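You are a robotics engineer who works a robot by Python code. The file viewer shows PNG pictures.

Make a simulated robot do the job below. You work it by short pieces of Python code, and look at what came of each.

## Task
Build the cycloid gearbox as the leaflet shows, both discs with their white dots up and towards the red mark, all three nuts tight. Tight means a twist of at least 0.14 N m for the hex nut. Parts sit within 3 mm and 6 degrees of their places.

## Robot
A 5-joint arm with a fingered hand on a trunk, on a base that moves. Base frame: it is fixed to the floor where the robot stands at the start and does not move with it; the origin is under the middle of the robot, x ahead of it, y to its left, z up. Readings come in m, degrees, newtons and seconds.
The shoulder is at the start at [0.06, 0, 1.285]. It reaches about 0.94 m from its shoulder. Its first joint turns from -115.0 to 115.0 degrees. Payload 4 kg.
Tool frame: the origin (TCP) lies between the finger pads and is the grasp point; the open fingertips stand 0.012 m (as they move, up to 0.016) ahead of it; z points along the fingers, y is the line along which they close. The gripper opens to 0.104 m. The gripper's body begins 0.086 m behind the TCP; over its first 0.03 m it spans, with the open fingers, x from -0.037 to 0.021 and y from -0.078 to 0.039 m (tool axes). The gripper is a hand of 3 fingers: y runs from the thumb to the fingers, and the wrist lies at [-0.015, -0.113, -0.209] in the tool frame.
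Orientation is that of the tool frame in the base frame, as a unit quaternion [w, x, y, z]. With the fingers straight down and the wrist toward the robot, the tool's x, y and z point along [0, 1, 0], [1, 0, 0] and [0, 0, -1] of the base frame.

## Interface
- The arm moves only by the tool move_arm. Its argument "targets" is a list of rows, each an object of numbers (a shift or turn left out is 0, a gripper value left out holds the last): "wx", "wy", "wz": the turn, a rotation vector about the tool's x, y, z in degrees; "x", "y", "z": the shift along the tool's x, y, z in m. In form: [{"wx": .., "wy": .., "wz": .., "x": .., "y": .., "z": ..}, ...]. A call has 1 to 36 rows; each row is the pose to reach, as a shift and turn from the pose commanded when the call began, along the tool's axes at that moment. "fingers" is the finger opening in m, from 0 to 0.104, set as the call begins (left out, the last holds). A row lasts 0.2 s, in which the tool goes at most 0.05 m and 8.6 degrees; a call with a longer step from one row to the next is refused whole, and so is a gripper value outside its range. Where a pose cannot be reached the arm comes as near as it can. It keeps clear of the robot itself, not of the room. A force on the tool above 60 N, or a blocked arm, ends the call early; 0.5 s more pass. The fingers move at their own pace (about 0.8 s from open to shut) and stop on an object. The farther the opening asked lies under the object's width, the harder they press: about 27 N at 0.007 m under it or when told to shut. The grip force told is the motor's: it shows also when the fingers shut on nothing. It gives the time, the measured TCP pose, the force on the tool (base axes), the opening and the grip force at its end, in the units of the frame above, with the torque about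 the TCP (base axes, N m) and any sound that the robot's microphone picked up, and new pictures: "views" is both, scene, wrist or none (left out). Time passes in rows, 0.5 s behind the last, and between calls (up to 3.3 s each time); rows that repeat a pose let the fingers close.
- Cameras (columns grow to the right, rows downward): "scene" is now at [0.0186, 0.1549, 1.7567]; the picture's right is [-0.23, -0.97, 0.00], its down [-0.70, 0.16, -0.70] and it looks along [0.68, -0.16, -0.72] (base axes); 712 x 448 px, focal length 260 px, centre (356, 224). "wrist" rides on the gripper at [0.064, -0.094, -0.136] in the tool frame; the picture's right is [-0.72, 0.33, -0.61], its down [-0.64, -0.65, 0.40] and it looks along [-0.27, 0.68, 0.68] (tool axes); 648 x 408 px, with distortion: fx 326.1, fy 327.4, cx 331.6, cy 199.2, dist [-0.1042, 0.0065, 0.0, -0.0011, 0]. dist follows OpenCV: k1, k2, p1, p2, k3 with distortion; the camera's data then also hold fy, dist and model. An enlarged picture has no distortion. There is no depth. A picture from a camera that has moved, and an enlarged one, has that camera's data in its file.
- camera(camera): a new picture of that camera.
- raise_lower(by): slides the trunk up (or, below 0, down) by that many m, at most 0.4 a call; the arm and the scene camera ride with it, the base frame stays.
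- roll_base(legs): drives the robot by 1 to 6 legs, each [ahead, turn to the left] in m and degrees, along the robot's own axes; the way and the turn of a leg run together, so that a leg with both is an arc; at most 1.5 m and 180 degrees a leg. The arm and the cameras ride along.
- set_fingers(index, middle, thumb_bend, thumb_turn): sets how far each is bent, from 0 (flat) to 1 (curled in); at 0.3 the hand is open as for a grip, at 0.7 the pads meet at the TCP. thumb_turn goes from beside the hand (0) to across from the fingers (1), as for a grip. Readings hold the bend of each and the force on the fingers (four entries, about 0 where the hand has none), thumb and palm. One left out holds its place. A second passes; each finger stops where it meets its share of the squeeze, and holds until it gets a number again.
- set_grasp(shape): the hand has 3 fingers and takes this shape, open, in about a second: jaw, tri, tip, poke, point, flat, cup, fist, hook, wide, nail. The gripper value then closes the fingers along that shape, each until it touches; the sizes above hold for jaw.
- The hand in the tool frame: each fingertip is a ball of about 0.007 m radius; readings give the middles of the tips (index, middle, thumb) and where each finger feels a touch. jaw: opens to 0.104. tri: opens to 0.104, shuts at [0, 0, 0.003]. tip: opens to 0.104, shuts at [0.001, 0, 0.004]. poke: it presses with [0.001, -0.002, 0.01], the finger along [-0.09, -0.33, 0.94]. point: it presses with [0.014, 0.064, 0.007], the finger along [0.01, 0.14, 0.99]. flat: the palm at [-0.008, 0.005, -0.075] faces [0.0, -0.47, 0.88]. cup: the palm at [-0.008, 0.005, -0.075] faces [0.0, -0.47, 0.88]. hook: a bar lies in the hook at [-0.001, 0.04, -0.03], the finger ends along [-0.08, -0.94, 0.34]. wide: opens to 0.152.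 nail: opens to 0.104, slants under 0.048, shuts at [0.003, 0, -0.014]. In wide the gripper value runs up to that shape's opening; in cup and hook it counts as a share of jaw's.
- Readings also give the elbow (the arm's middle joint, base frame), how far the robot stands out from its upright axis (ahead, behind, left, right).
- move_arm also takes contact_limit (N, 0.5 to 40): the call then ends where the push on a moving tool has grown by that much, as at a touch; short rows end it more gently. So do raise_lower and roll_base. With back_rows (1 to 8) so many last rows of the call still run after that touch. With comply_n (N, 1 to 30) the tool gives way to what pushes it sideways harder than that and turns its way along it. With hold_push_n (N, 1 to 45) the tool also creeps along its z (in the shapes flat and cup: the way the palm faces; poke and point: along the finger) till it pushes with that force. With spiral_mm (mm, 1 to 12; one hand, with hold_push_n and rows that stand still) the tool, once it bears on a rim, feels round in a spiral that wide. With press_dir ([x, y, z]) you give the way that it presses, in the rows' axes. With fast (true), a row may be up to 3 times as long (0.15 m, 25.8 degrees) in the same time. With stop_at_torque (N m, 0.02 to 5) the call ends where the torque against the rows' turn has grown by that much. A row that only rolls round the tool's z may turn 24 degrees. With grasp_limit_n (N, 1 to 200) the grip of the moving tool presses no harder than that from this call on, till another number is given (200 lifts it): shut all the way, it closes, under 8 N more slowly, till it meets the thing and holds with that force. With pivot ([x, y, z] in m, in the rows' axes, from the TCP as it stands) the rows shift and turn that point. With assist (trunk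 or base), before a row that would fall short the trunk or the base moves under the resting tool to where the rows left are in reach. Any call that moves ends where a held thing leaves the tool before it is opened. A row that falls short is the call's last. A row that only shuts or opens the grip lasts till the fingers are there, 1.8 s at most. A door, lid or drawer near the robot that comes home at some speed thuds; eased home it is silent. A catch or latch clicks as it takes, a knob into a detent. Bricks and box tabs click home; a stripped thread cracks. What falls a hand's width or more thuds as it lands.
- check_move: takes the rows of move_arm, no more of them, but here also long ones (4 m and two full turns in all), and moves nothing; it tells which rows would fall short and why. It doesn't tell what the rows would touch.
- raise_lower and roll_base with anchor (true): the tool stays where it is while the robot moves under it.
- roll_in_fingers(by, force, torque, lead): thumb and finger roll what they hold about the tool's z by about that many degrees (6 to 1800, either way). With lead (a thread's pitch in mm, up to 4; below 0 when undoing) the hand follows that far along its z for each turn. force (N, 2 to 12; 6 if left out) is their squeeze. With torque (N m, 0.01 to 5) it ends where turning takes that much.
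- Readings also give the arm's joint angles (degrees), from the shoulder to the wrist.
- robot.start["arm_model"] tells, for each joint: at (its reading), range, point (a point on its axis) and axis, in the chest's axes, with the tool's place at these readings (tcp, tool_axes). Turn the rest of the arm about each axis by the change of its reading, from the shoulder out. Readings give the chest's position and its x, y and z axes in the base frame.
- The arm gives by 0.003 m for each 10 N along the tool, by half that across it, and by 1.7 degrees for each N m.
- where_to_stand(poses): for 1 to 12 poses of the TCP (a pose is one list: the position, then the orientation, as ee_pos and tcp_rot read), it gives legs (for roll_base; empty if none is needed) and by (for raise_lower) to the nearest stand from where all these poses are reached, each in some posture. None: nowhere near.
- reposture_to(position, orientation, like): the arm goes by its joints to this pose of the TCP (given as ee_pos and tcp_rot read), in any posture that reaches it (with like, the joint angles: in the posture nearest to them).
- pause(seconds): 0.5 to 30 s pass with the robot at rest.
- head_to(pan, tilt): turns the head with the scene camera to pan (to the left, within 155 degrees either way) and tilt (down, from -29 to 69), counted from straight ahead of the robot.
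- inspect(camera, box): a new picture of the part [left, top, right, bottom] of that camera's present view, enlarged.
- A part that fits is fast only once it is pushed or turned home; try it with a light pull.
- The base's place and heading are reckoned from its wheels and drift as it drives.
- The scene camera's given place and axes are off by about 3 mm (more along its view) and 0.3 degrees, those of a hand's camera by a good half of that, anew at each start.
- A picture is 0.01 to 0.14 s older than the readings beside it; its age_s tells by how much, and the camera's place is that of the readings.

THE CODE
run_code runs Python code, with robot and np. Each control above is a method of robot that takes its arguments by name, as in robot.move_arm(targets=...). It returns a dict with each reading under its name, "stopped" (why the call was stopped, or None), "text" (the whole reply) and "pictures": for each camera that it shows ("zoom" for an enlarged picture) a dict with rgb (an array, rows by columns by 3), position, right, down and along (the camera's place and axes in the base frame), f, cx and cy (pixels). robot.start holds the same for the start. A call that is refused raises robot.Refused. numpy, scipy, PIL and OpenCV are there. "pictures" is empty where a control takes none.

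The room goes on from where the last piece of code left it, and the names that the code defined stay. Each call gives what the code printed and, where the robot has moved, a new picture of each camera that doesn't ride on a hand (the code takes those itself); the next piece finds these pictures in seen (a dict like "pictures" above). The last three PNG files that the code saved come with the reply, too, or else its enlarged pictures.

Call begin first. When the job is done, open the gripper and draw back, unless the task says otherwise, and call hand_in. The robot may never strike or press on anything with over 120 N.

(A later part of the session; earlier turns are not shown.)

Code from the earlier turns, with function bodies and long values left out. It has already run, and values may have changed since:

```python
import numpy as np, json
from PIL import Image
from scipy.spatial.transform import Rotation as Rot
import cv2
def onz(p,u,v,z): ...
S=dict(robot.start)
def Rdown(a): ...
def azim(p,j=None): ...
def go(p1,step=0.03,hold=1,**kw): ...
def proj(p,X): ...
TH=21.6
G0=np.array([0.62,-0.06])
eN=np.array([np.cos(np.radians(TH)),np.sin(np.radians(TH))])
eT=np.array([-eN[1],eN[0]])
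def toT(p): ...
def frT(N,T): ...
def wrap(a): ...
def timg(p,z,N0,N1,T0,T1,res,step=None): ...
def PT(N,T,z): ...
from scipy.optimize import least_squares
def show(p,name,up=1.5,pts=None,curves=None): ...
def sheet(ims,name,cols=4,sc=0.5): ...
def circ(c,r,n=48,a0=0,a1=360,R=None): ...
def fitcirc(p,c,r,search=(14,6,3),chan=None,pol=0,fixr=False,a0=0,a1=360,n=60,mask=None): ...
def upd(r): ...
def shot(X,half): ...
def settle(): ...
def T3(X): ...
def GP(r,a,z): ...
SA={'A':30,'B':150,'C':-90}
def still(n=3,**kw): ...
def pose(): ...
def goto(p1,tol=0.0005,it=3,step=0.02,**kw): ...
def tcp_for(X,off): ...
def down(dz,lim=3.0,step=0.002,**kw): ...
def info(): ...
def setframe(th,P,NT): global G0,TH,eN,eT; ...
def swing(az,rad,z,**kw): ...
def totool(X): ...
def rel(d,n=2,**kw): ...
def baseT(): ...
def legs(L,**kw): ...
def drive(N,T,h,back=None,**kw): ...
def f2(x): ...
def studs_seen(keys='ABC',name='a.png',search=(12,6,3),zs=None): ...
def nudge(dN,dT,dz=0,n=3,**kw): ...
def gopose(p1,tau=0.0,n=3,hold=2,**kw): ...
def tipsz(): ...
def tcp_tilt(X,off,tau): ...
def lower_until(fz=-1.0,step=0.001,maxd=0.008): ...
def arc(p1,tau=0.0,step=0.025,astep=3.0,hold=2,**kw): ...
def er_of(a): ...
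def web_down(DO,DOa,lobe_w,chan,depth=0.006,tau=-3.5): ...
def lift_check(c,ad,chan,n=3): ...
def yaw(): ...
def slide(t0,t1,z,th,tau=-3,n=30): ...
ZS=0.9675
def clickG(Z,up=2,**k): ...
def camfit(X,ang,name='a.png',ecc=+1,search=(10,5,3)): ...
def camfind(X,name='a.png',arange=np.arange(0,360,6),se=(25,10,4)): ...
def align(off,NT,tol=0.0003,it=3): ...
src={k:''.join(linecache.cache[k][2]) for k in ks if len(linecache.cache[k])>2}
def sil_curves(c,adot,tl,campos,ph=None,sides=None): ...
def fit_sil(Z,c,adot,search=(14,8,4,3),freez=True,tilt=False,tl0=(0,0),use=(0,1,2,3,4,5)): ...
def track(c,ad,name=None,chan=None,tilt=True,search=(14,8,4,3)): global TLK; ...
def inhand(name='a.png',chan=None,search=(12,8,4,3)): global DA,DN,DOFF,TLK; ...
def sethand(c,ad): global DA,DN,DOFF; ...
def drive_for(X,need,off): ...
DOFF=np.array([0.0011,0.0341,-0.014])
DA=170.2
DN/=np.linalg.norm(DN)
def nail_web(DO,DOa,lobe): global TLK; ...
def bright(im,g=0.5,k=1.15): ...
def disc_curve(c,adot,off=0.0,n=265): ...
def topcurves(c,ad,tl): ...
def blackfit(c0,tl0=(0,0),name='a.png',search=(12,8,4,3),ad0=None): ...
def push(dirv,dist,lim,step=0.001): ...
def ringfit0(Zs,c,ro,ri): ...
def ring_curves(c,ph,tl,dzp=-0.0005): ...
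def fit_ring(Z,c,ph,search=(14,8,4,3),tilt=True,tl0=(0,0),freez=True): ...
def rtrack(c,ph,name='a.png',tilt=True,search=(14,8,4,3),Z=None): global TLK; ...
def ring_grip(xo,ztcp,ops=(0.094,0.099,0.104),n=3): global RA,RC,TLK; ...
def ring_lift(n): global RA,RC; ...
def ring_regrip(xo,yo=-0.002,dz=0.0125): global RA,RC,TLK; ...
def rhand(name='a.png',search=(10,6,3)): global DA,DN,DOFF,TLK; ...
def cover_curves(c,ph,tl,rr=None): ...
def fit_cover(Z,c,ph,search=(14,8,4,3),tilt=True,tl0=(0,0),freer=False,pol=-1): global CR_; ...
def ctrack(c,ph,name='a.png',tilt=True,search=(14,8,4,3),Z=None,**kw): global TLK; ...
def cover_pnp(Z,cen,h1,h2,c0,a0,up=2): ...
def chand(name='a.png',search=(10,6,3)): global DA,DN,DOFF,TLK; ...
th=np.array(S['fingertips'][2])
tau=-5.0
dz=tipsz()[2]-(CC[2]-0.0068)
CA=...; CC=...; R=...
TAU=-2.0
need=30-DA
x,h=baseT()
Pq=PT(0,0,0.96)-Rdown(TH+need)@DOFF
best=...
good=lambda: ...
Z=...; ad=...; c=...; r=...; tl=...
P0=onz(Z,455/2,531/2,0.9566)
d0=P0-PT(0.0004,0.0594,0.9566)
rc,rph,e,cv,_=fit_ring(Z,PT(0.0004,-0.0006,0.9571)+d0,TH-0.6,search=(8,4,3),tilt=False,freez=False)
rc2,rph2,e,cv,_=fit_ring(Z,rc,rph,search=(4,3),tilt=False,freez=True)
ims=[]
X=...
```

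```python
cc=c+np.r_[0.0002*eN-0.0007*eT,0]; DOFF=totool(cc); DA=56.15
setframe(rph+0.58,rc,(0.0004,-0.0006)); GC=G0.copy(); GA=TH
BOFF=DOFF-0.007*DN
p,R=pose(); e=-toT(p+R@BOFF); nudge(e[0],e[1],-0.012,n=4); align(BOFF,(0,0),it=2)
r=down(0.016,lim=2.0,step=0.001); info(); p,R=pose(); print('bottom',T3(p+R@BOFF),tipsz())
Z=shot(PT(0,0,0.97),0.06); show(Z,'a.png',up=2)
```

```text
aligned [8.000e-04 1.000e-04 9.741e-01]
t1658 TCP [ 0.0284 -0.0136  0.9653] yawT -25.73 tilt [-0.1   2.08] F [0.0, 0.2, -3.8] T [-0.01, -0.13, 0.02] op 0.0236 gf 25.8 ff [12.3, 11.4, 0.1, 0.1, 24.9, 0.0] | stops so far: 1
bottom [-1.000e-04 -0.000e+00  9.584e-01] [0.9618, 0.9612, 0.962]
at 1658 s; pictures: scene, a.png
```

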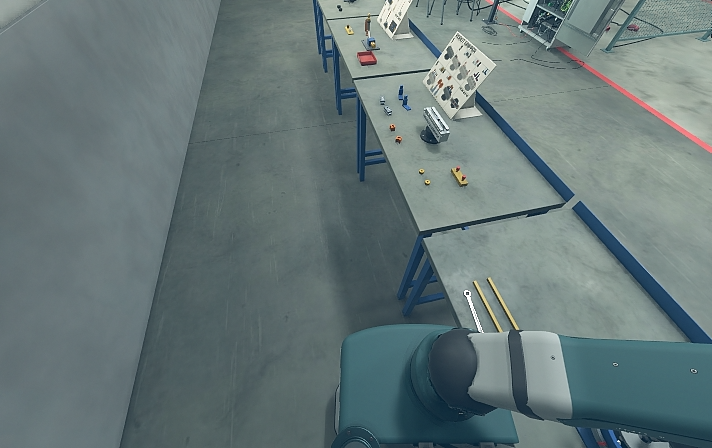

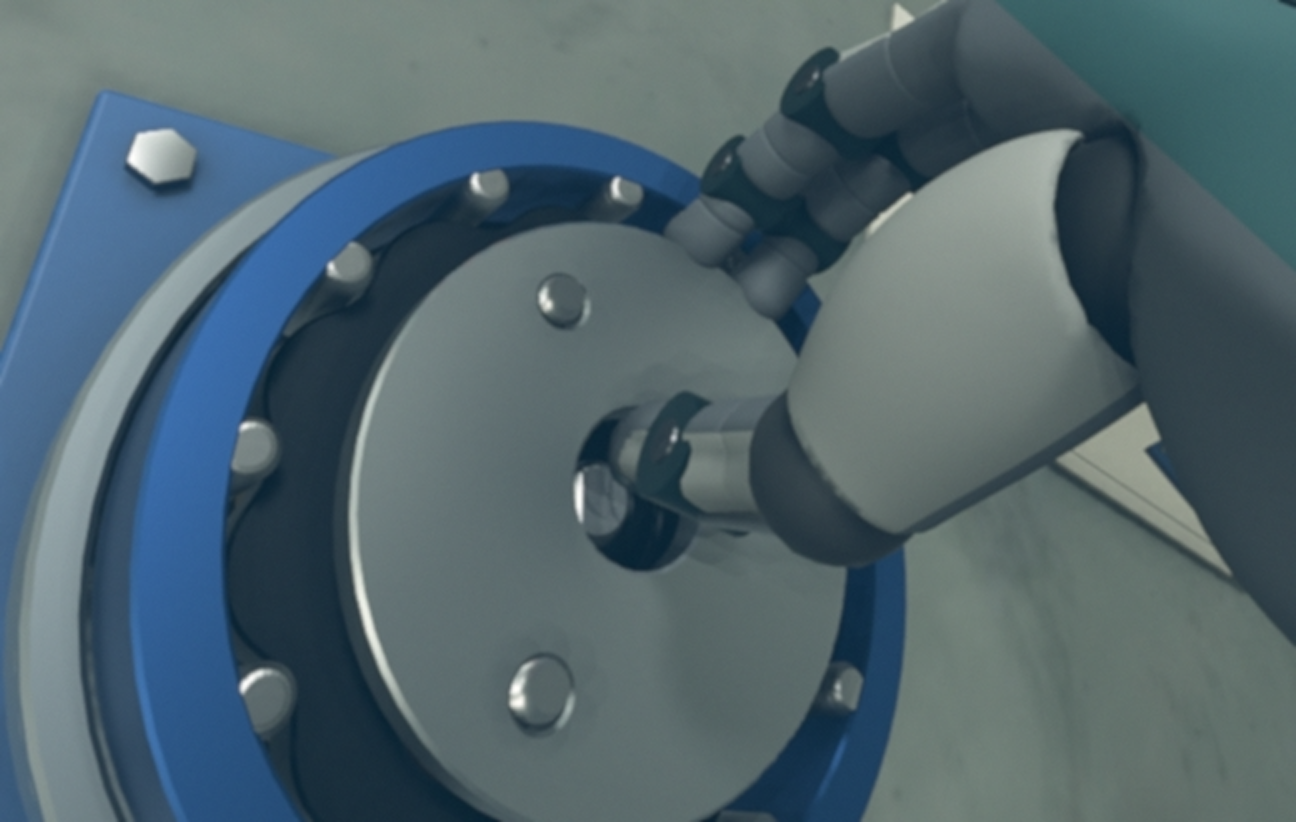

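```python
r=down(0.007,lim=2.0,step=0.001); info(); p,R=pose(); print('bottom',T3(p+R@BOFF),tipsz())
nudge(-0.001,0.0005,0.0005); r=still(6,fingers=0.037); info(); print(S.get('touch'))
r=down(-0.03,lim=3,step=0.003); info()
go(PT(0.0,-0.02,1.04),hold=2,fingers=0.1); settle()
TLK=np.zeros(2); CC,CA=ctrack(PT(0,0,0.958),TH+30,'a.png',search=(10,5,3)); o=studs_seen('ABC','c.png',search=(10,5,3))
```

```text
t1659 TCP [ 0.0287 -0.0136  0.965 ] yawT -25.73 tilt [-0.11  2.09] F [-1.3, -0.5, -2.8] T [0.02, -0.13, 0.0] op 0.0237 gf 25.7 ff [11.9, 13.4, 0.0, 0.0, 25.0, 0.0] | stops so far: 1
stopped in row 3: touch
bottom [ 2.000e-04 -1.000e-04  9.581e-01] [0.9615, 0.9609, 0.9617]
t1662 TCP [ 0.0263 -0.0131  0.966 ] yawT -25.74 tilt [-0.17  2.09] F [-1.9, 0.4, 1.6] T [0.01, -0.04, 0.0] op 0.0375 gf 0.1 ff [0.1, 2.2, 0.0, 0.0, 0.0, 0.0] | stops so far: 1
[None, [-0.0052, 0.0275, 0.0102], None]
t1665 TCP [ 0.0272 -0.0132  0.9955] yawT -25.74 tilt [-0.18  2.07] F [-0.6, -1.0, 0.4] T [-0.02, -0.02, 0.0] op 0.0379 gf 0.0 ff [0.0, 0.0, 0.0, 0.0, 0.1, 0.0] | stops so far: 1
   cover [ 0.0186 -0.0101  0.0785] [-3.000e-04  1.800e-03  9.613e-01] holes 30.34 0.2 tilt N,T -0.34 -0.15
A dN,dT mm [ 0.27 -0.01] res 0.09
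B dN,dT mm [0.31 0.27] res 0.073
C dN,dT mm [0.1  0.76] res 0.093
at 1666 s; pictures: scene, a.png, c.png
```

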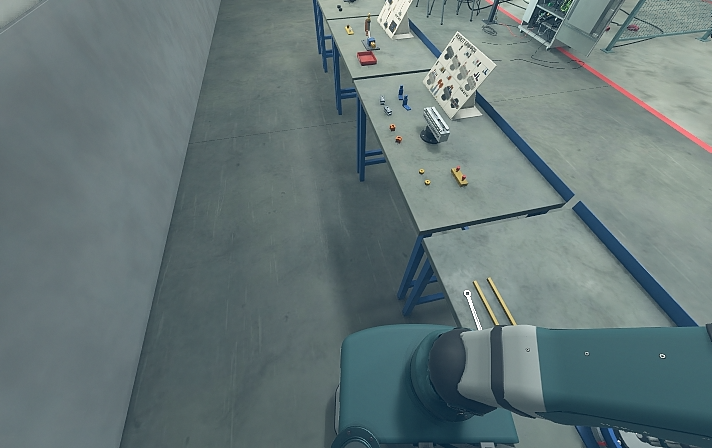

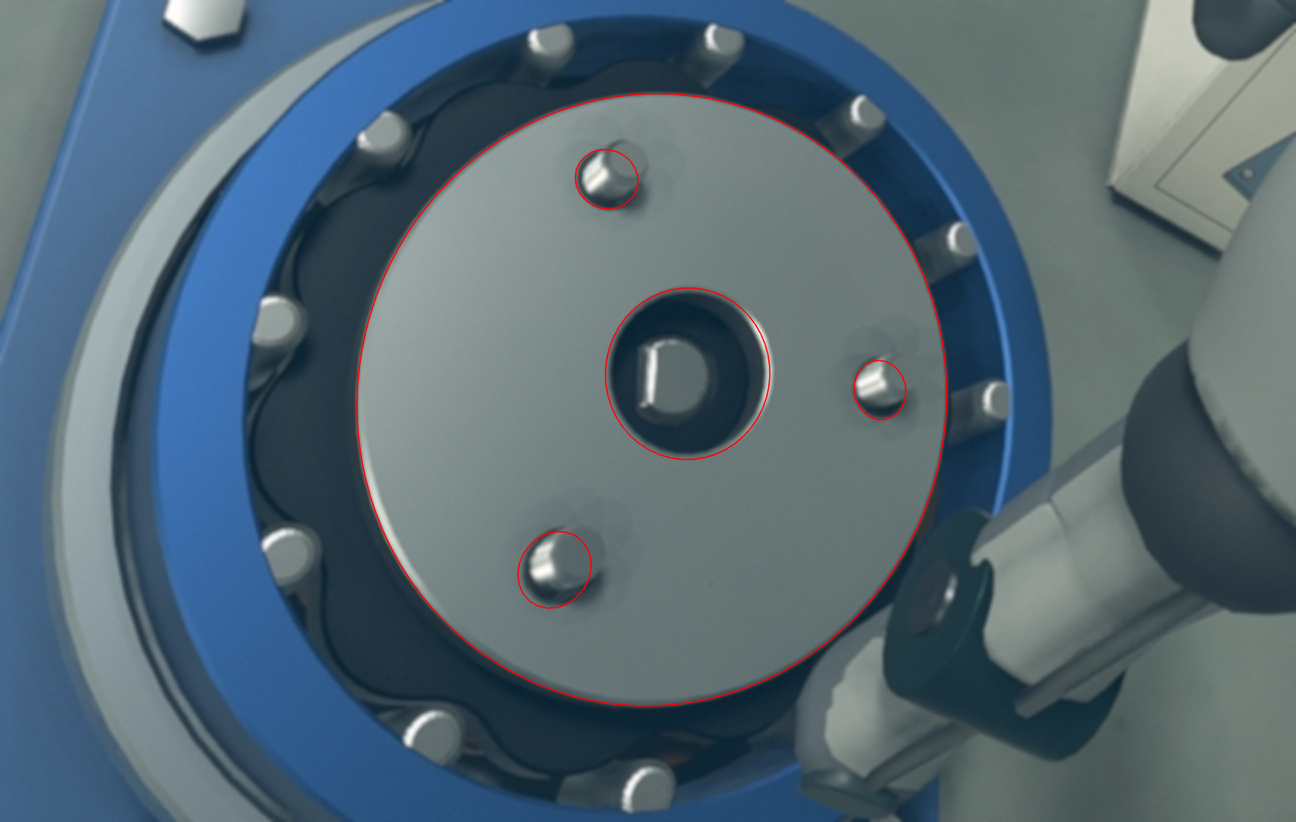

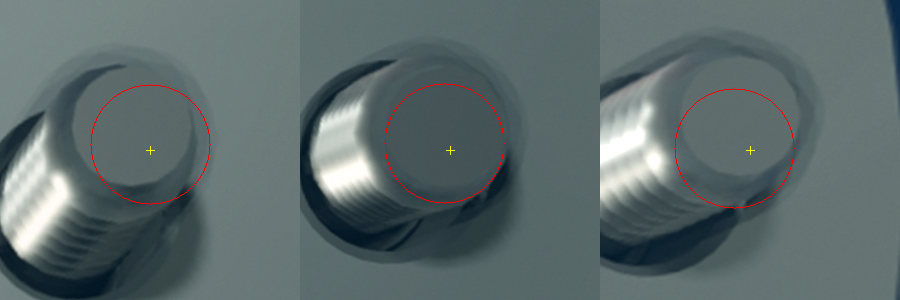

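```python
upd(robot.set_grasp(shape='poke')); tip=np.array(S['fingertips'][0]); print(tip)
def probe(N,T,z0,lim=3.0):
    goto(tcp_for(PT(N,T,z0+0.022),tip),it=1); r=down(0.010,lim=lim,step=0.003)
    if not r['stopped']: r=down(0.010,lim=lim,step=0.0007)
    still(2); p,R=pose(); X=p+R@tip; print('probe',T3(X),S['wrist_force'],r['stopped'] is not None); down(-0.018,lim=5,step=0.005); return X[2]
for a in (90,210,330): probe(0.033*np.cos(np.radians(a)),0.033*np.sin(np.radians(a)),0.959)
probe(0.067*np.cos(np.radians(-20)),0.067*np.sin(np.radians(-20)),0.957)
go(PT(0.0,-0.02,1.04))
```

```text
[0.0021 0.0026 0.0041]
probe [-0.0015  0.033   0.9658] [-0.3, 0.0, 0.2] True
probe [-0.0272 -0.0165  0.966 ] [0.1, 0.0, 2.6] True
probe [ 0.0295 -0.0162  0.9663] [0.3, 0.5, 1.7] True
probe [ 0.0636 -0.0228  0.965 ] [-0.4, 0.3, 0.3] True
at 1701 s; pictures: scene
```

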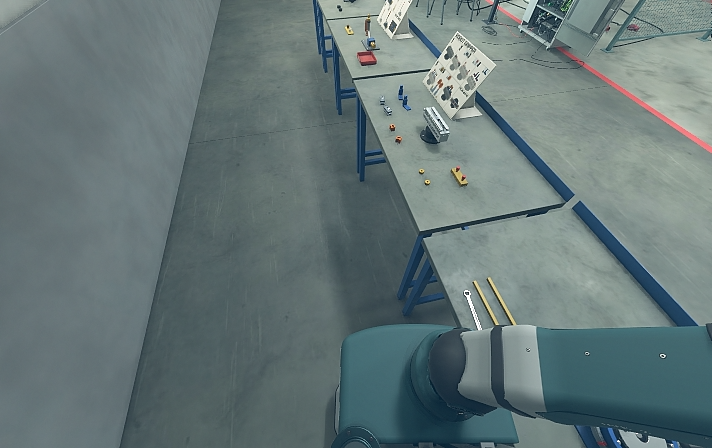

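```python
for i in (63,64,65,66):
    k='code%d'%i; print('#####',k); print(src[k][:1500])
upd(robot.raise_lower(by=0.06)); arc(PT(-0.02,0.25,1.1)); swing(-35,0.45,1.1)
drive(-0.64,0.01,0,back=True)
arc(PT(0.0,-0.01,1.04)); settle(); info()
Z=shot(PT(0,0,0.955),0.085); show(Z,'a.png',up=2,curves=[circ(GP(0.034,a,ZS),0.003) for a in SA.values()])
```

```text
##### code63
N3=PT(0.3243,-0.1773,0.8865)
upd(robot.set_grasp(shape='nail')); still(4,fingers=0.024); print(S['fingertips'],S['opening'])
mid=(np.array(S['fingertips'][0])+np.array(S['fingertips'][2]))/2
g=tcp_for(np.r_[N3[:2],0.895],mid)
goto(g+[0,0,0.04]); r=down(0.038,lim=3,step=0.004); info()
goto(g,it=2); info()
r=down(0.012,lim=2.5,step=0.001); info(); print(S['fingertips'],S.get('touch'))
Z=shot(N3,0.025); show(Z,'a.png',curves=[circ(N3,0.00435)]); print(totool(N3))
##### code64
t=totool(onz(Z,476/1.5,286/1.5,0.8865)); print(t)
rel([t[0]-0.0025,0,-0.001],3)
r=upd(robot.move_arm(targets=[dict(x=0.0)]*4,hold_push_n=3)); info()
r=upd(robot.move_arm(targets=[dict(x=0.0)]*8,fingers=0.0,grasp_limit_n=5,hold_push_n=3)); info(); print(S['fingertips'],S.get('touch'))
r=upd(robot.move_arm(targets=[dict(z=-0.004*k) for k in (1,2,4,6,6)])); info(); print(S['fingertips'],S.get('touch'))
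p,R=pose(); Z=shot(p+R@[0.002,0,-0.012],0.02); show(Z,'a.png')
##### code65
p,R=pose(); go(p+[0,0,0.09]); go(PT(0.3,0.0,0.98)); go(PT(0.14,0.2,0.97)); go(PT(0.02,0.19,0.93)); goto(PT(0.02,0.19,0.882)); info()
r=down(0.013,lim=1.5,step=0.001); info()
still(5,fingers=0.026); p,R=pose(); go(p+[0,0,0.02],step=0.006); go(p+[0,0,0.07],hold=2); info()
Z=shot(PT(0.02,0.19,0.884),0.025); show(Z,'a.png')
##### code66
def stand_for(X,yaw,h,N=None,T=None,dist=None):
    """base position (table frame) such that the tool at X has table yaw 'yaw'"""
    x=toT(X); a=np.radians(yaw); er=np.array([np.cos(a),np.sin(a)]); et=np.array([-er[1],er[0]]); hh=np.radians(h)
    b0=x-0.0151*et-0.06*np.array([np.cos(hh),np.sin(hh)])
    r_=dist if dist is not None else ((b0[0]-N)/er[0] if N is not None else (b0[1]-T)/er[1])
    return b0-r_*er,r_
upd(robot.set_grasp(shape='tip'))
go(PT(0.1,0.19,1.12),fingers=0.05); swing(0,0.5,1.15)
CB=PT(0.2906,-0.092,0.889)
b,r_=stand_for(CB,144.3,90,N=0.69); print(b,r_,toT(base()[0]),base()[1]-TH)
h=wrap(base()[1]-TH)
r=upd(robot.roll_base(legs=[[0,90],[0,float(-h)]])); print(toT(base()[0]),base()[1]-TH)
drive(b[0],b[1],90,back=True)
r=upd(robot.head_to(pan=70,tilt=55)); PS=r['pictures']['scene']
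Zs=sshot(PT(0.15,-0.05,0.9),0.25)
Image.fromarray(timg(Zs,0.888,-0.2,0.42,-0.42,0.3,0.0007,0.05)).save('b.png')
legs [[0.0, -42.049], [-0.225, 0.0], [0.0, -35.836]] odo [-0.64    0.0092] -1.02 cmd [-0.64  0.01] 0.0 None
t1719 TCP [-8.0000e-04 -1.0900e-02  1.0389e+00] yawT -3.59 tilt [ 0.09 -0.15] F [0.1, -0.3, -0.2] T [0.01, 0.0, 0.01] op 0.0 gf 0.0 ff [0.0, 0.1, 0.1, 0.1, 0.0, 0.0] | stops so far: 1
at 1719 s; pictures: scene, a.png
```

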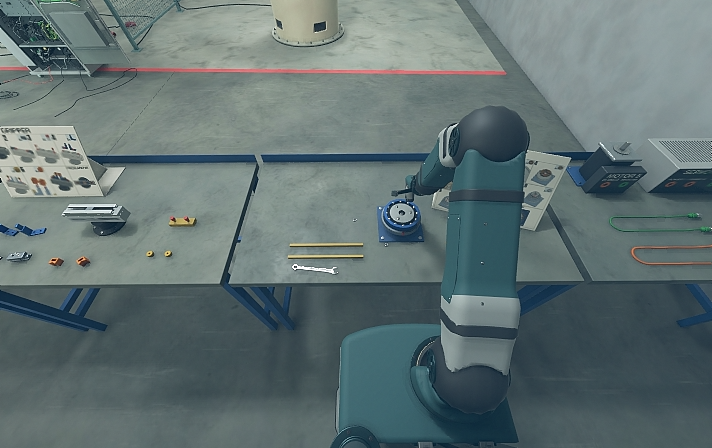

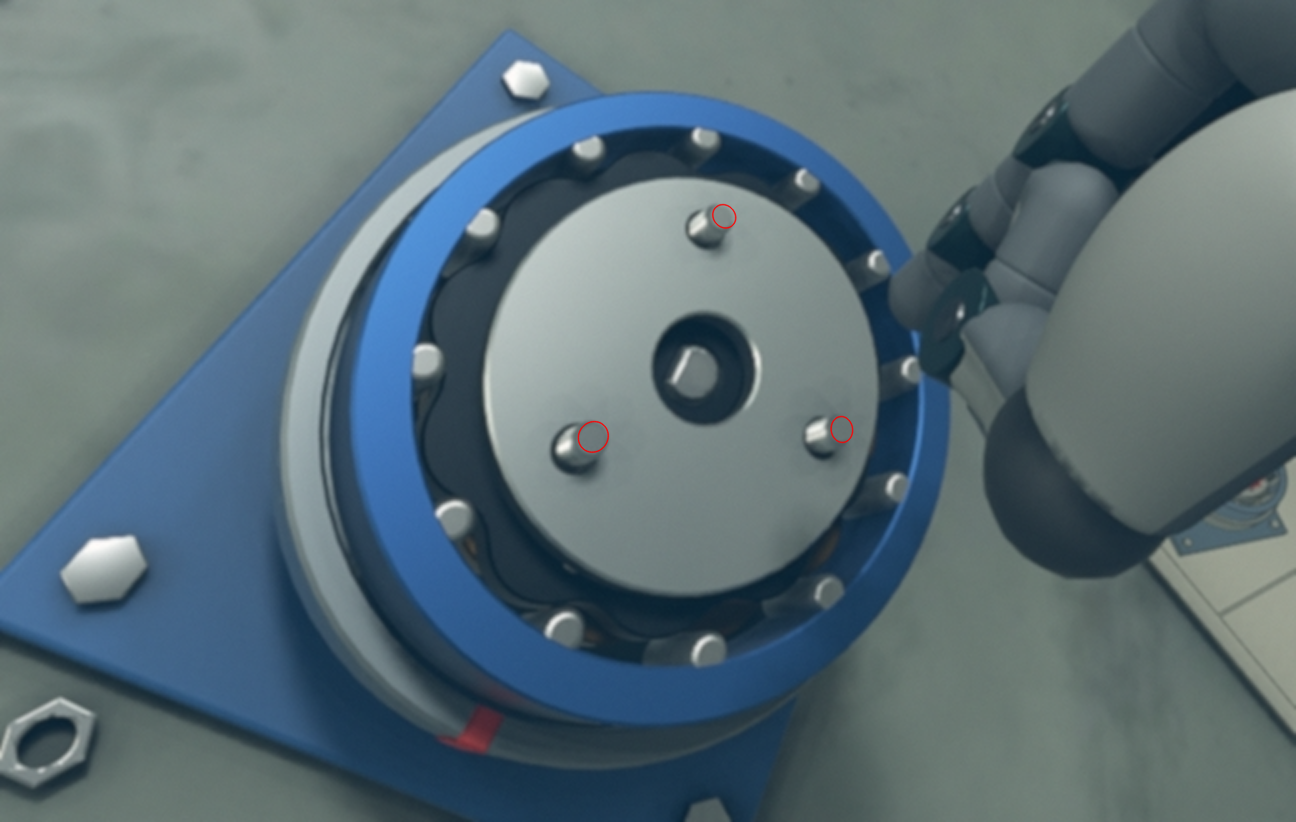

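```python
rc,rph,e,cv,_=fit_ring(Z,PT(0.0004,-0.0006,0.9571),TH-0.6,search=(10,5,3),tilt=False,freez=True); print(T3(rc),wrap(rph-TH),e)
setframe(rph+0.58,rc,(0.0004,-0.0006)); GC=G0.copy(); GA=TH
def stud_sheet(name='c.png',keys='ABC',z=None):
    z=z or ZS; ims=[]
    for k in keys:
        X=GP(0.034,SA[k],z); Zx=shot(X,0.011); t=toT(X); im=timg(Zx,z,t[0]-0.01,t[0]+0.01,t[1]-0.01,t[1]+0.01,0.00005)
        im=cv2.normalize(im,None,0,255,cv2.NORM_MINMAX); cv2.drawMarker(im,(200,200),(255,255,0),0,8,1); cv2.circle(im,(200,200),61,(255,0,0),1); ims.append(im)
    sheet(ims,name,cols=3,sc=1)
stud_sheet()
arc(PT(-0.11,0.06,1.0)); arc(PT(-0.12,0.06,0.95)); settle()
Z=shot(PT(-0.103,0.063,0.887),0.025); Image.fromarray(timg(Z,0.8875,-0.13,-0.075,0.035,0.09,0.0001,0.01)).save('a.png')
```

```text
[ 2.000e-04 -1.000e-04  9.565e-01] -0.4472459143269134 0.4966357508142916
at 1722 s; pictures: scene, c.png, a.png
```

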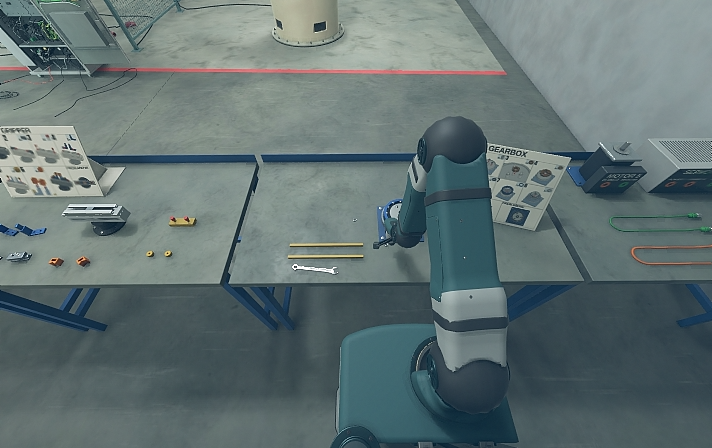

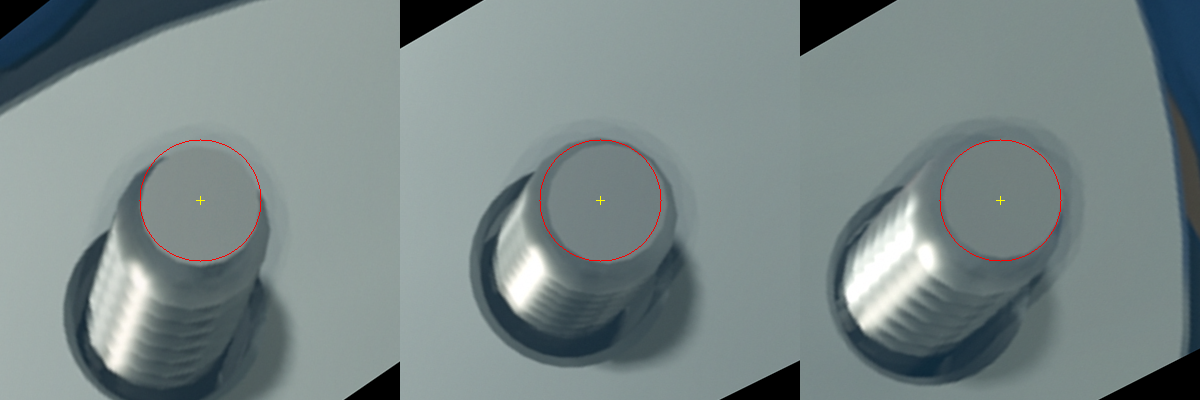

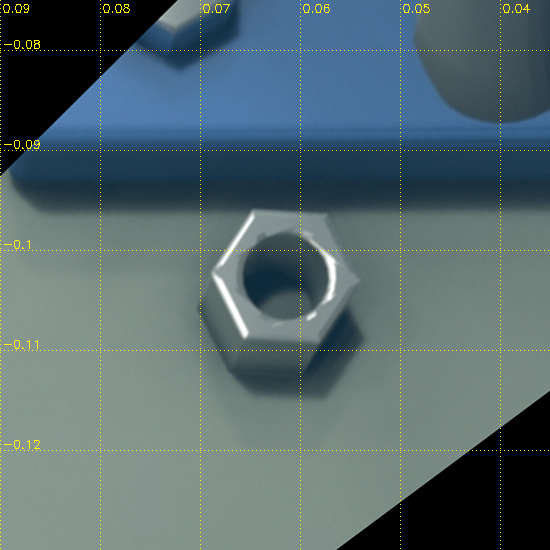

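```python
tip=np.array(S['fingertips'][0])
g=tcp_for(PT(-0.1022,0.0614,0.925),tip); goto(g,it=1); r=down(0.024,lim=2,step=0.003); info()
if not r['stopped']:
    align(tip,(-0.1022,0.0614),it=1); r=down(0.012,lim=1.5,step=0.001); info(); print(tipsz())
    p,R=pose(); d=R.T@er_of(TH+180)
    if tipsz()[0]<0.897:
        r=upd(robot.move_arm(targets=[dict(x=float(d[0]*0.003*k),y=float(d[1]*0.003*k),wz=float(-0.02*k)) for k in range(1,18)],hold_push_n=1.5)); info()
        down(-0.02,lim=4,step=0.005)
go(PT(-0.15,0.05,0.95),hold=2); upd(robot.set_grasp(shape='nail')); still(3,fingers=0.045)
Z=shot(PT(-0.145,0.061,0.887),0.04); Image.fromarray(timg(Z,0.8875,-0.18,-0.09,0.02,0.1,0.00012,0.01)).save('a.png')
```

```text
t1726 TCP [-0.102  0.06   0.909] yawT 4.22 tilt [-0.07  0.14] F [-0.5, -0.1, -0.9] T [0.0, 0.03, 0.0] op 0.0 gf 0.2 ff [0.1, 0.3, 0.0, 0.1, 0.1, 0.1] | stops so far: 1
stopped in row 8: touch
at 1729 s; pictures: scene, a.png
```

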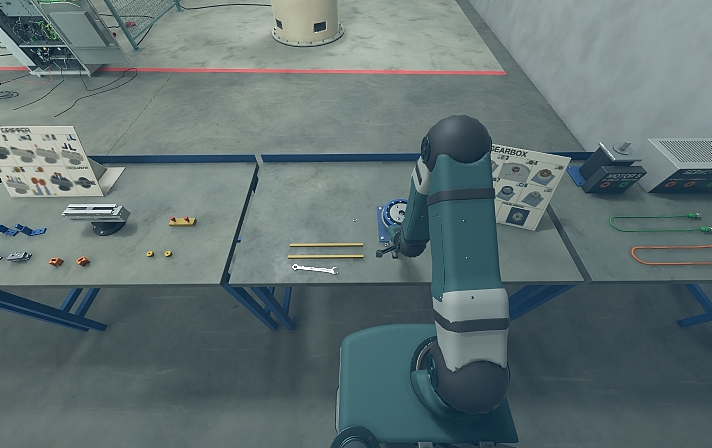

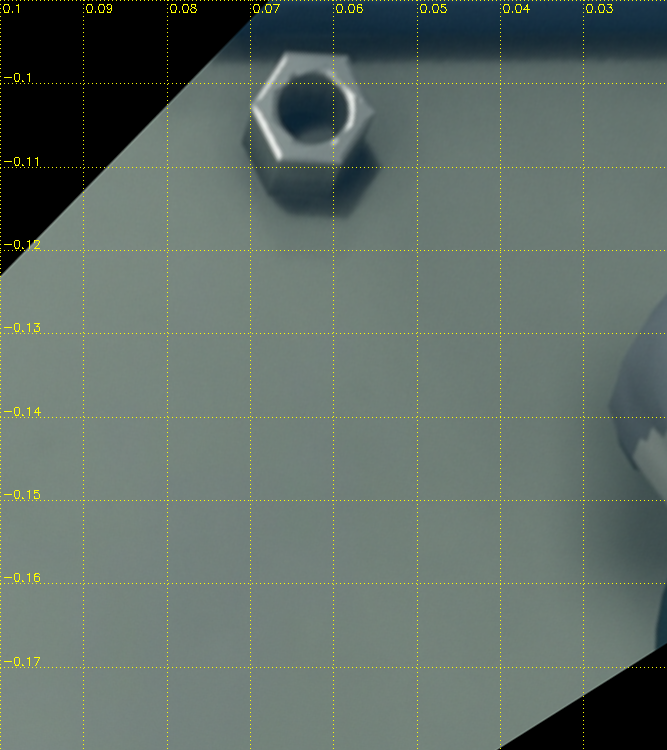

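```python
go(PT(-0.15,0.06,0.95)); upd(robot.set_grasp(shape='poke')); tip=np.array(S['fingertips'][0]); tau=-22
arc(tcp_tilt(PT(-0.12,0.062,0.94),tip,tau),tau); gopose(tcp_tilt(PT(-0.1022,0.062,0.92),tip,tau),tau); r=down(0.019,lim=2,step=0.003); info(); print(tipsz())
if not r['stopped']:
    align(tip,(-0.1022,0.062),it=1); r=down(0.012,lim=1.5,step=0.001); info(); print(tipsz())
    p,R=pose(); d=R.T@er_of(TH+184); dn=R.T@[0,0,-1.0]
    if tipsz()[0]<0.897:
        r=upd(robot.move_arm(targets=[dict(zip('xyz',map(float,d*0.003*k))) for k in range(1,18)],hold_push_n=1.5,press_dir=[float(v) for v in dn])); info(); print(tipsz())
down(-0.025,lim=4,step=0.005)
arc(PT(-0.16,0.05,0.95)); upd(robot.set_grasp(shape='nail')); still(3,fingers=0.045)
Z=shot(PT(-0.145,0.061,0.887),0.045); Image.fromarray(timg(Z,0.8875,-0.18,-0.09,0.02,0.1,0.00012,0.01)).save('a.png')
```

```text
t1738 TCP [-0.1047  0.061   0.9036] yawT 3.91 tilt [ 0.27 21.73] F [0.5, 0.6, -0.8] T [-0.01, 0.02, 0.01] op 0.0001 gf 0.0 ff [0.0, 0.0, 0.0, 0.0, 0.0, 0.1] | stops so far: 1
[0.901, 0.9464, 0.9407]
aligned [-0.1021  0.0612  0.8999]
t1741 TCP [-0.1019  0.061   0.8943] yawT 3.91 tilt [ 0.27 21.74] F [-0.9, -0.3, 0.7] T [0.0, 0.01, -0.03] op 0.0001 gf 0.0 ff [0.7, 0.0, 0.0, 0.0, 0.0, 0.1] | stops so far: 1
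stopped in row 11: touch
[0.8917, 0.9371, 0.9314]
t1745 TCP [-0.1532  0.0572  0.8941] yawT 3.91 tilt [ 0.27 21.74] F [0.3, 0.0, -0.2] T [0.01, 0.03, -0.01] op 0.0001 gf 0.3 ff [0.1, 0.0, 0.0, 0.0, 0.1, 0.0] | stops so far: 1
[0.8911, 0.9369, 0.9312]
at 1752 s; pictures: scene, a.png
```

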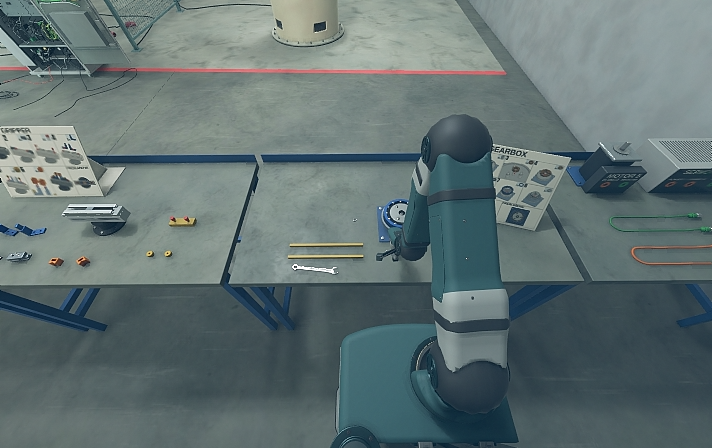

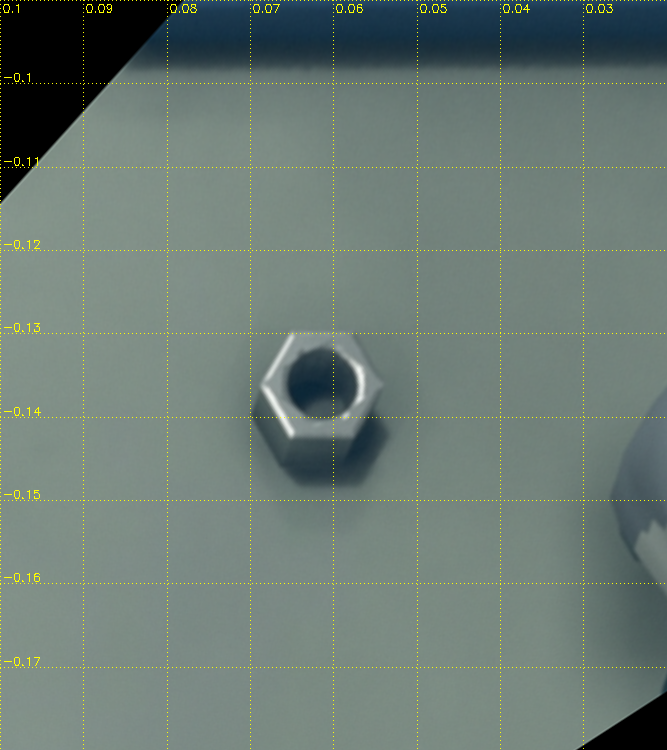

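```python
def hexc(c,a,af=0.013,R=None):
    r=af/np.sqrt(3); P=np.array([r*er_of(a+30+60*k) for k in range(7)])
    return (P@R.T if R is not None else P)+c
def nutfit(X,name='a.png',search=(20,8,4),half=0.016):
    Z=shot(X,half); c,r,e,_=fitcirc(Z,X,0.0043,search=search,chan=(1,1,1),pol=1,fixr=True); print('   nut',T3(c),'tool',totool(c).round(4),round(e,3))
    if name: show(Z,name,curves=[circ(c,0.0043)])
    return c
def nut_pick(X,force=5):
    still(4,fingers=0.024); ft=np.array(S['fingertips']); mid=(ft[0]+ft[2])/2; print(ft)
    g=tcp_for(np.r_[X[:2],0.897],mid); goto(g+[0,0,0.025],it=1); r=down(0.023,lim=3,step=0.004); goto(g,it=1); settle()
    X=nutfit(X,None); t=totool(X); rel([t[0]-mid[0]-0.0008,t[1]-mid[1],0],3)
    r=down(0.013,lim=2,step=0.001); info(); X=nutfit(X,'b.png'); t=totool(X)
    if abs(t[0]-mid[0]-0.0008)>0.0008: rel([t[0]-mid[0]-0.0008,0,-0.001],3)
    r=upd(robot.move_arm(targets=[dict(x=0.0)]*4,hold_push_n=3)); info()
    r=upd(robot.move_arm(targets=[dict(x=0.0)]*8,fingers=0.0,grasp_limit_n=force,hold_push_n=3)); info(); print(S['fingertips'],S.get('touch'))
    X=nutfit(X,'c.png',search=(12,6,3))
    r=upd(robot.move_arm(targets=[dict(z=-0.004*k) for k in (0.5,1,2,4,6,6,6)])); info(); print(S['fingertips'],S.get('touch'))
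    p,R=pose(); show(shot(p+R@[0.002,0,-0.011],0.016),'a.png')
nut_pick(PT(-0.136,0.0613,0.8875))
```

```text
[[ 0.0017  0.0198 -0.0141]
 [-0.0093 -0.0045 -0.0472]
 [ 0.0017 -0.0199 -0.0153]]
   nut [-0.136   0.0616  0.8875] tool [ 0.0022 -0.0001 -0.0055] 0.051
t1763 TCP [-0.1354  0.059   0.8736] yawT 4.24 tilt [0.09 0.19] F [0.2, -0.1, 1.9] T [0.03, -0.03, 0.01] op 0.0244 gf 0.1 ff [0.7, 0.0, 0.0, 0.0, 0.0, 0.0] | stops so far: 1
stopped in row 12: touch
   nut [-0.1347  0.061   0.8875] tool [ 0.0019  0.0009 -0.0139] 0.055
t1764 TCP [-0.1353  0.0589  0.8735] yawT 4.15 tilt [0.06 0.22] F [0.4, -0.3, 2.3] T [0.04, -0.05, -0.03] op 0.0232 gf 0.0 ff [3.3, 0.0, 0.0, 0.0, 0.0, 0.0] | stops so far: 1
t1766 TCP [-0.1354  0.0589  0.8735] yawT 4.15 tilt [0.06 0.22] F [0.6, -1.2, 4.1] T [0.01, 0.0, -0.01] op 0.0086 gf 5.1 ff [8.3, 0.0, 0.0, 0.0, 5.6, 0.0] | stops so far: 1
[[0.0034, 0.01, -0.014], [-0.0093, -0.0038, -0.0573], [0.0028, -0.0141, -0.0145]] [[0.0033, 0.0082, -0.0092], None, [0.0006, -0.0081, -0.0113]]
   nut [-0.1349  0.0622  0.8875] tool [ 0.0033  0.0008 -0.014 ] 0.134
t1768 TCP [-0.136   0.0586  0.8968] yawT 4.23 tilt [0.02 0.08] F [0.1, 0.4, -0.6] T [-0.01, 0.01, 0.01] op 0.0083 gf 4.9 ff [4.5, 0.1, 0.0, 0.0, 4.3, 0.0] | stops so far: 1
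[[0.0025, 0.0093, -0.0126], [-0.0093, -0.0038, -0.0573], [0.0028, -0.0141, -0.0145]] [[0.0014, 0.0049, -0.011], None, [0.001, -0.0077, -0.0113]]
at 1768 s; pictures: scene, b.png, c.png, a.png
```

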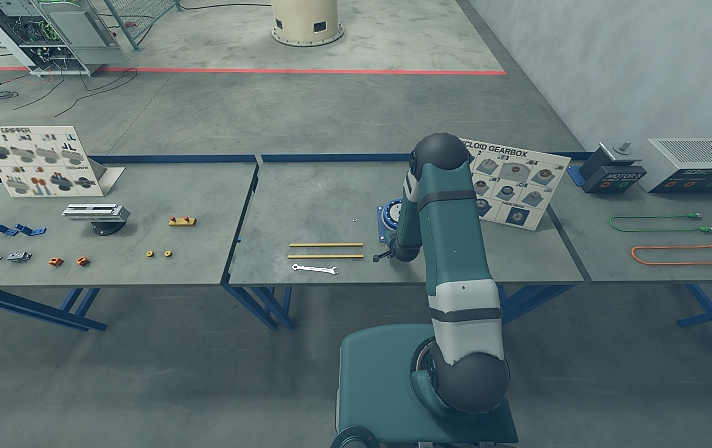

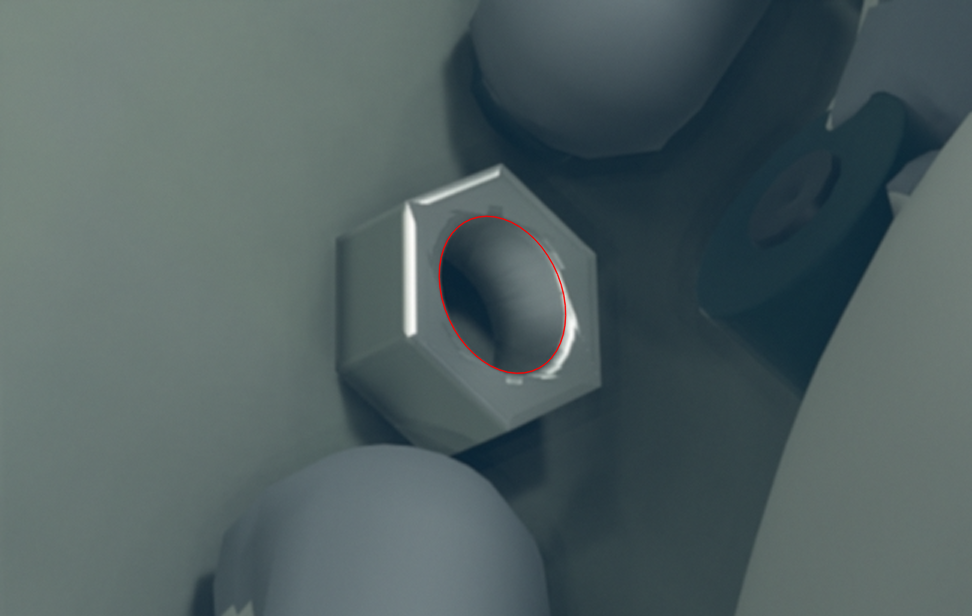

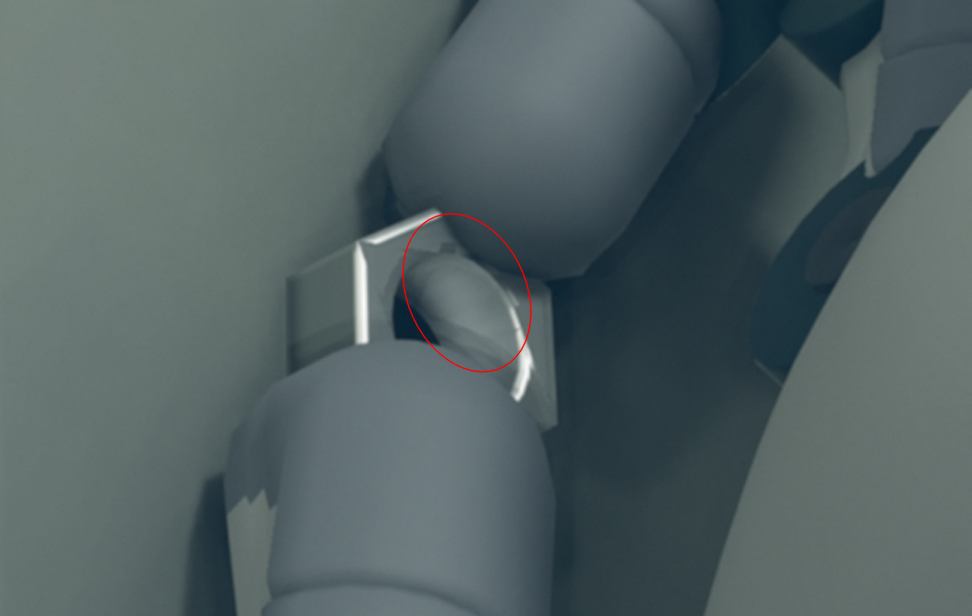

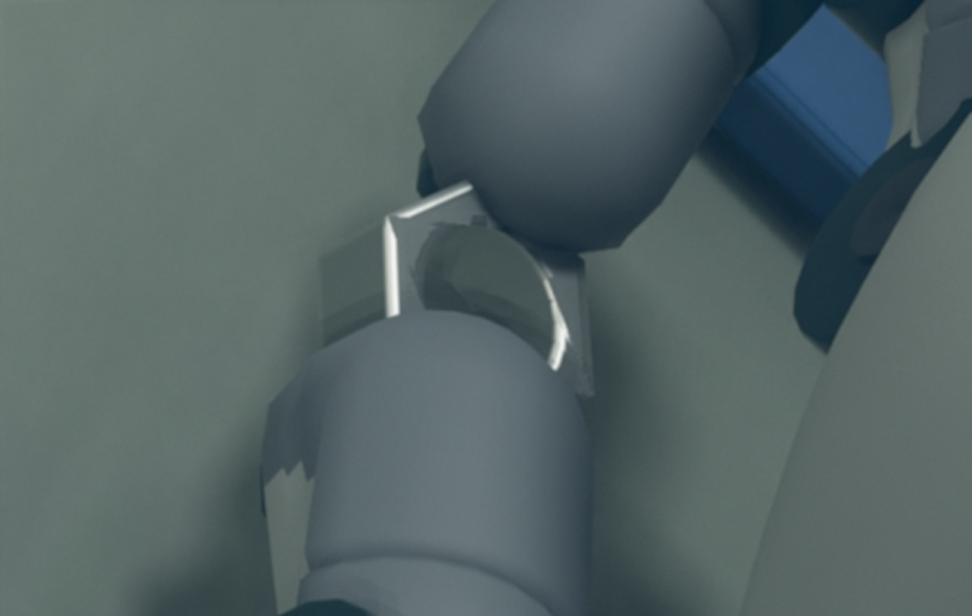

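```python
def nut_model(x):
    Rm=Rot.from_rotvec(np.radians(x[3:6])).as_matrix(); r=0.0073
    V=np.array([[r*np.cos(np.radians(60*k)),r*np.sin(np.radians(60*k)),z] for z in (0,0.0063) for k in range(6)])
    return V@Rm.T+x[:3],Rm
def nut_pnp(Z,pts,up=1.5,name='a.png',x0=(0.002,-0.002,-0.013,0,0,0)):
    global NOFF,NX
    p,R=Z['pose']; ks=list(pts); U=np.array([pts[k] for k in ks])/up
    f=lambda x:np.r_[(proj(Z,nut_model(x)[0][ks]@R.T+p)-U).ravel(),(x[2]+0.0128)*1500,x[3:5]*0.15]
    s=least_squares(f,x0,x_scale=[1e-3]*3+[1]*3); NX=s.x; V,Rm=nut_model(NX); NOFF=NX[:3]+Rm@[0,0,0.0065]
    print('nut top',NX[:3].round(4),'rot',NX[3:].round(1),'bottom',NOFF.round(4),'res',np.abs(s.fun[:-3]).max().round(1))
    W=V@R.T+p; show(Z,name,curves=[W[[0,1,2,3,4,5,0]],W[[0,6,7,1]],W[[6,11]],circ([0,0,0],0.0043)@Rm.T@R.T+p+R@NX[:3]])
def nshot():
    p,R=pose(); Z=shot(p+R@[0.002,0,-0.011],0.016); Z['pose']=(p,R); return Z
Zn=nshot(); nut_pnp(Zn,{0:(388,219),1:(470,184),2:(582,258),3:(591,392),6:(322,258)},name='b.png')
p,R=pose(); go(np.r_[p[:2],0.985],step=0.015); XB=GP(0.034,150,0.985); arc(tcp_for(XB,NOFF),step=0.015); goto(tcp_for(GP(0.034,150,0.975),NOFF)); settle(); info()
Zn=nshot(); show(Zn,'a.png'); Z=shot(GP(0.034,150,0.97),0.025); show(Z,'c.png',curves=[circ(GP(0.034,150,ZS),0.003)])
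```

```text
nut top [ 0.0023 -0.0007 -0.012 ] rot [ 1.8 -3.   2.4] bottom [ 0.002  -0.0009 -0.0055] res 6.0
t1775 TCP [-0.0286  0.0152  0.9698] yawT -0.91 tilt [-0.13 -0.2 ] F [0.5, -0.7, 0.1] T [0.01, -0.02, -0.01] op 0.0086 gf 5.6 ff [4.9, 0.0, 0.0, 0.0, 4.8, 0.1] | stops so far: 1
at 1775 s; pictures: scene, b.png, a.png, c.png
```

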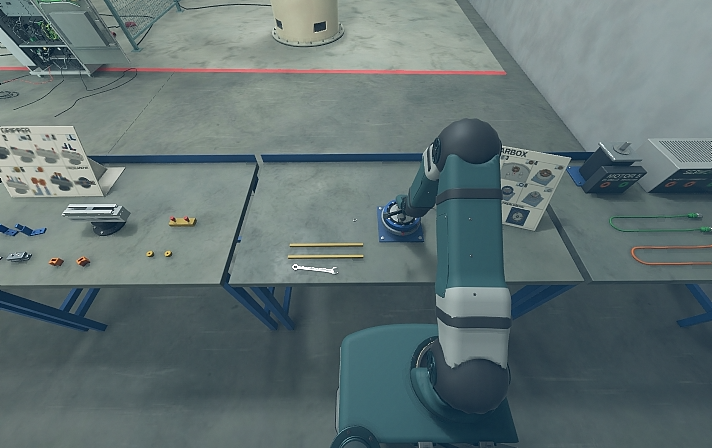

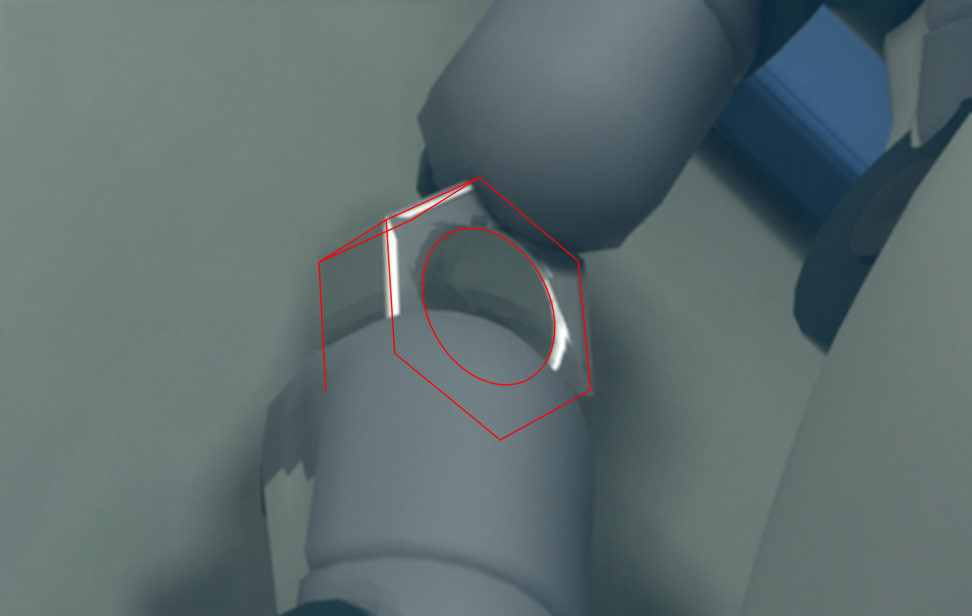

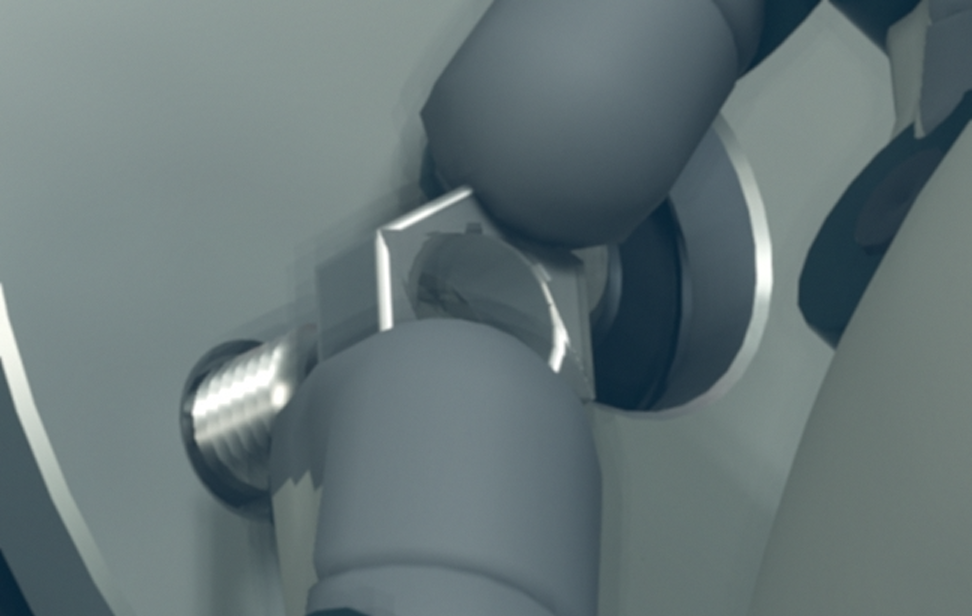

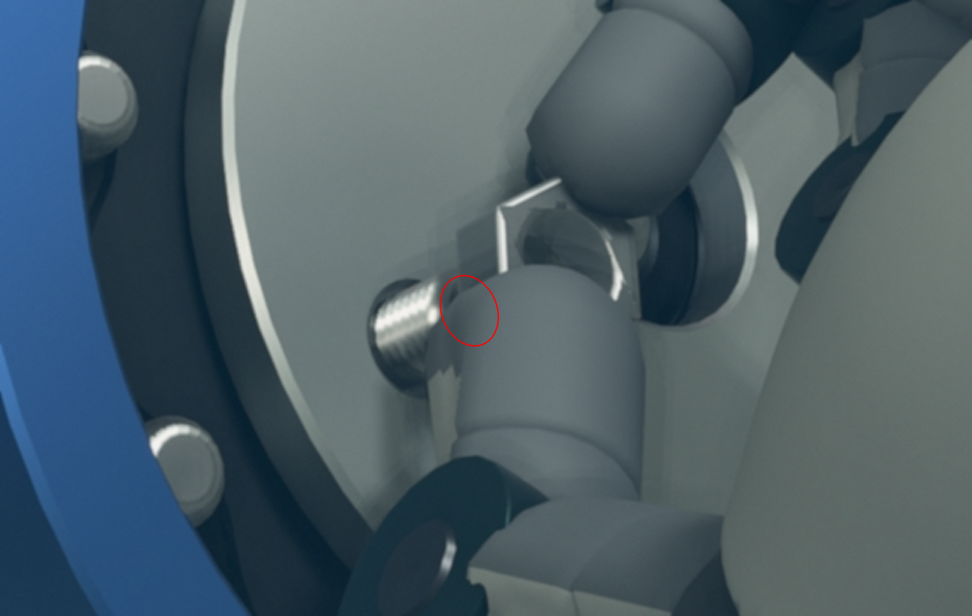

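```python
nut_pnp(Zn,{0:(380,231),2:(583,263),3:(594,400),6:(317,268)},name='b.png')
SB=toT(GP(0.034,150,0)); align(NOFF,SB,tol=0.0003,it=3)
r=down(0.012,lim=1.5,step=0.0006); info(); p,R=pose(); print('nut bottom',T3(p+R@NOFF),SB)
Zn=nshot(); show(Zn,'a.png')
```

```text
nut top [ 0.003  -0.0025 -0.0136] rot [-3.  -4.2  1.2] bottom [ 0.0025 -0.0021 -0.0072] res 1.1
aligned [-0.0299  0.0167  0.9765]
t1781 TCP [-0.028   0.0148  0.9634] yawT -1.04 tilt [-0.02  0.08] F [-0.4, 0.0, 0.7] T [0.01, 0.02, -0.01] op 0.0022 gf 5.1 ff [0.0, 0.0, 0.1, 0.0, 0.0, 0.0] | stops so far: 1
stopped in row 13: touch
nut bottom [-0.0301  0.0173  0.9705] [-0.02944486  0.017     ]
at 1781 s; pictures: scene, b.png, a.png
```

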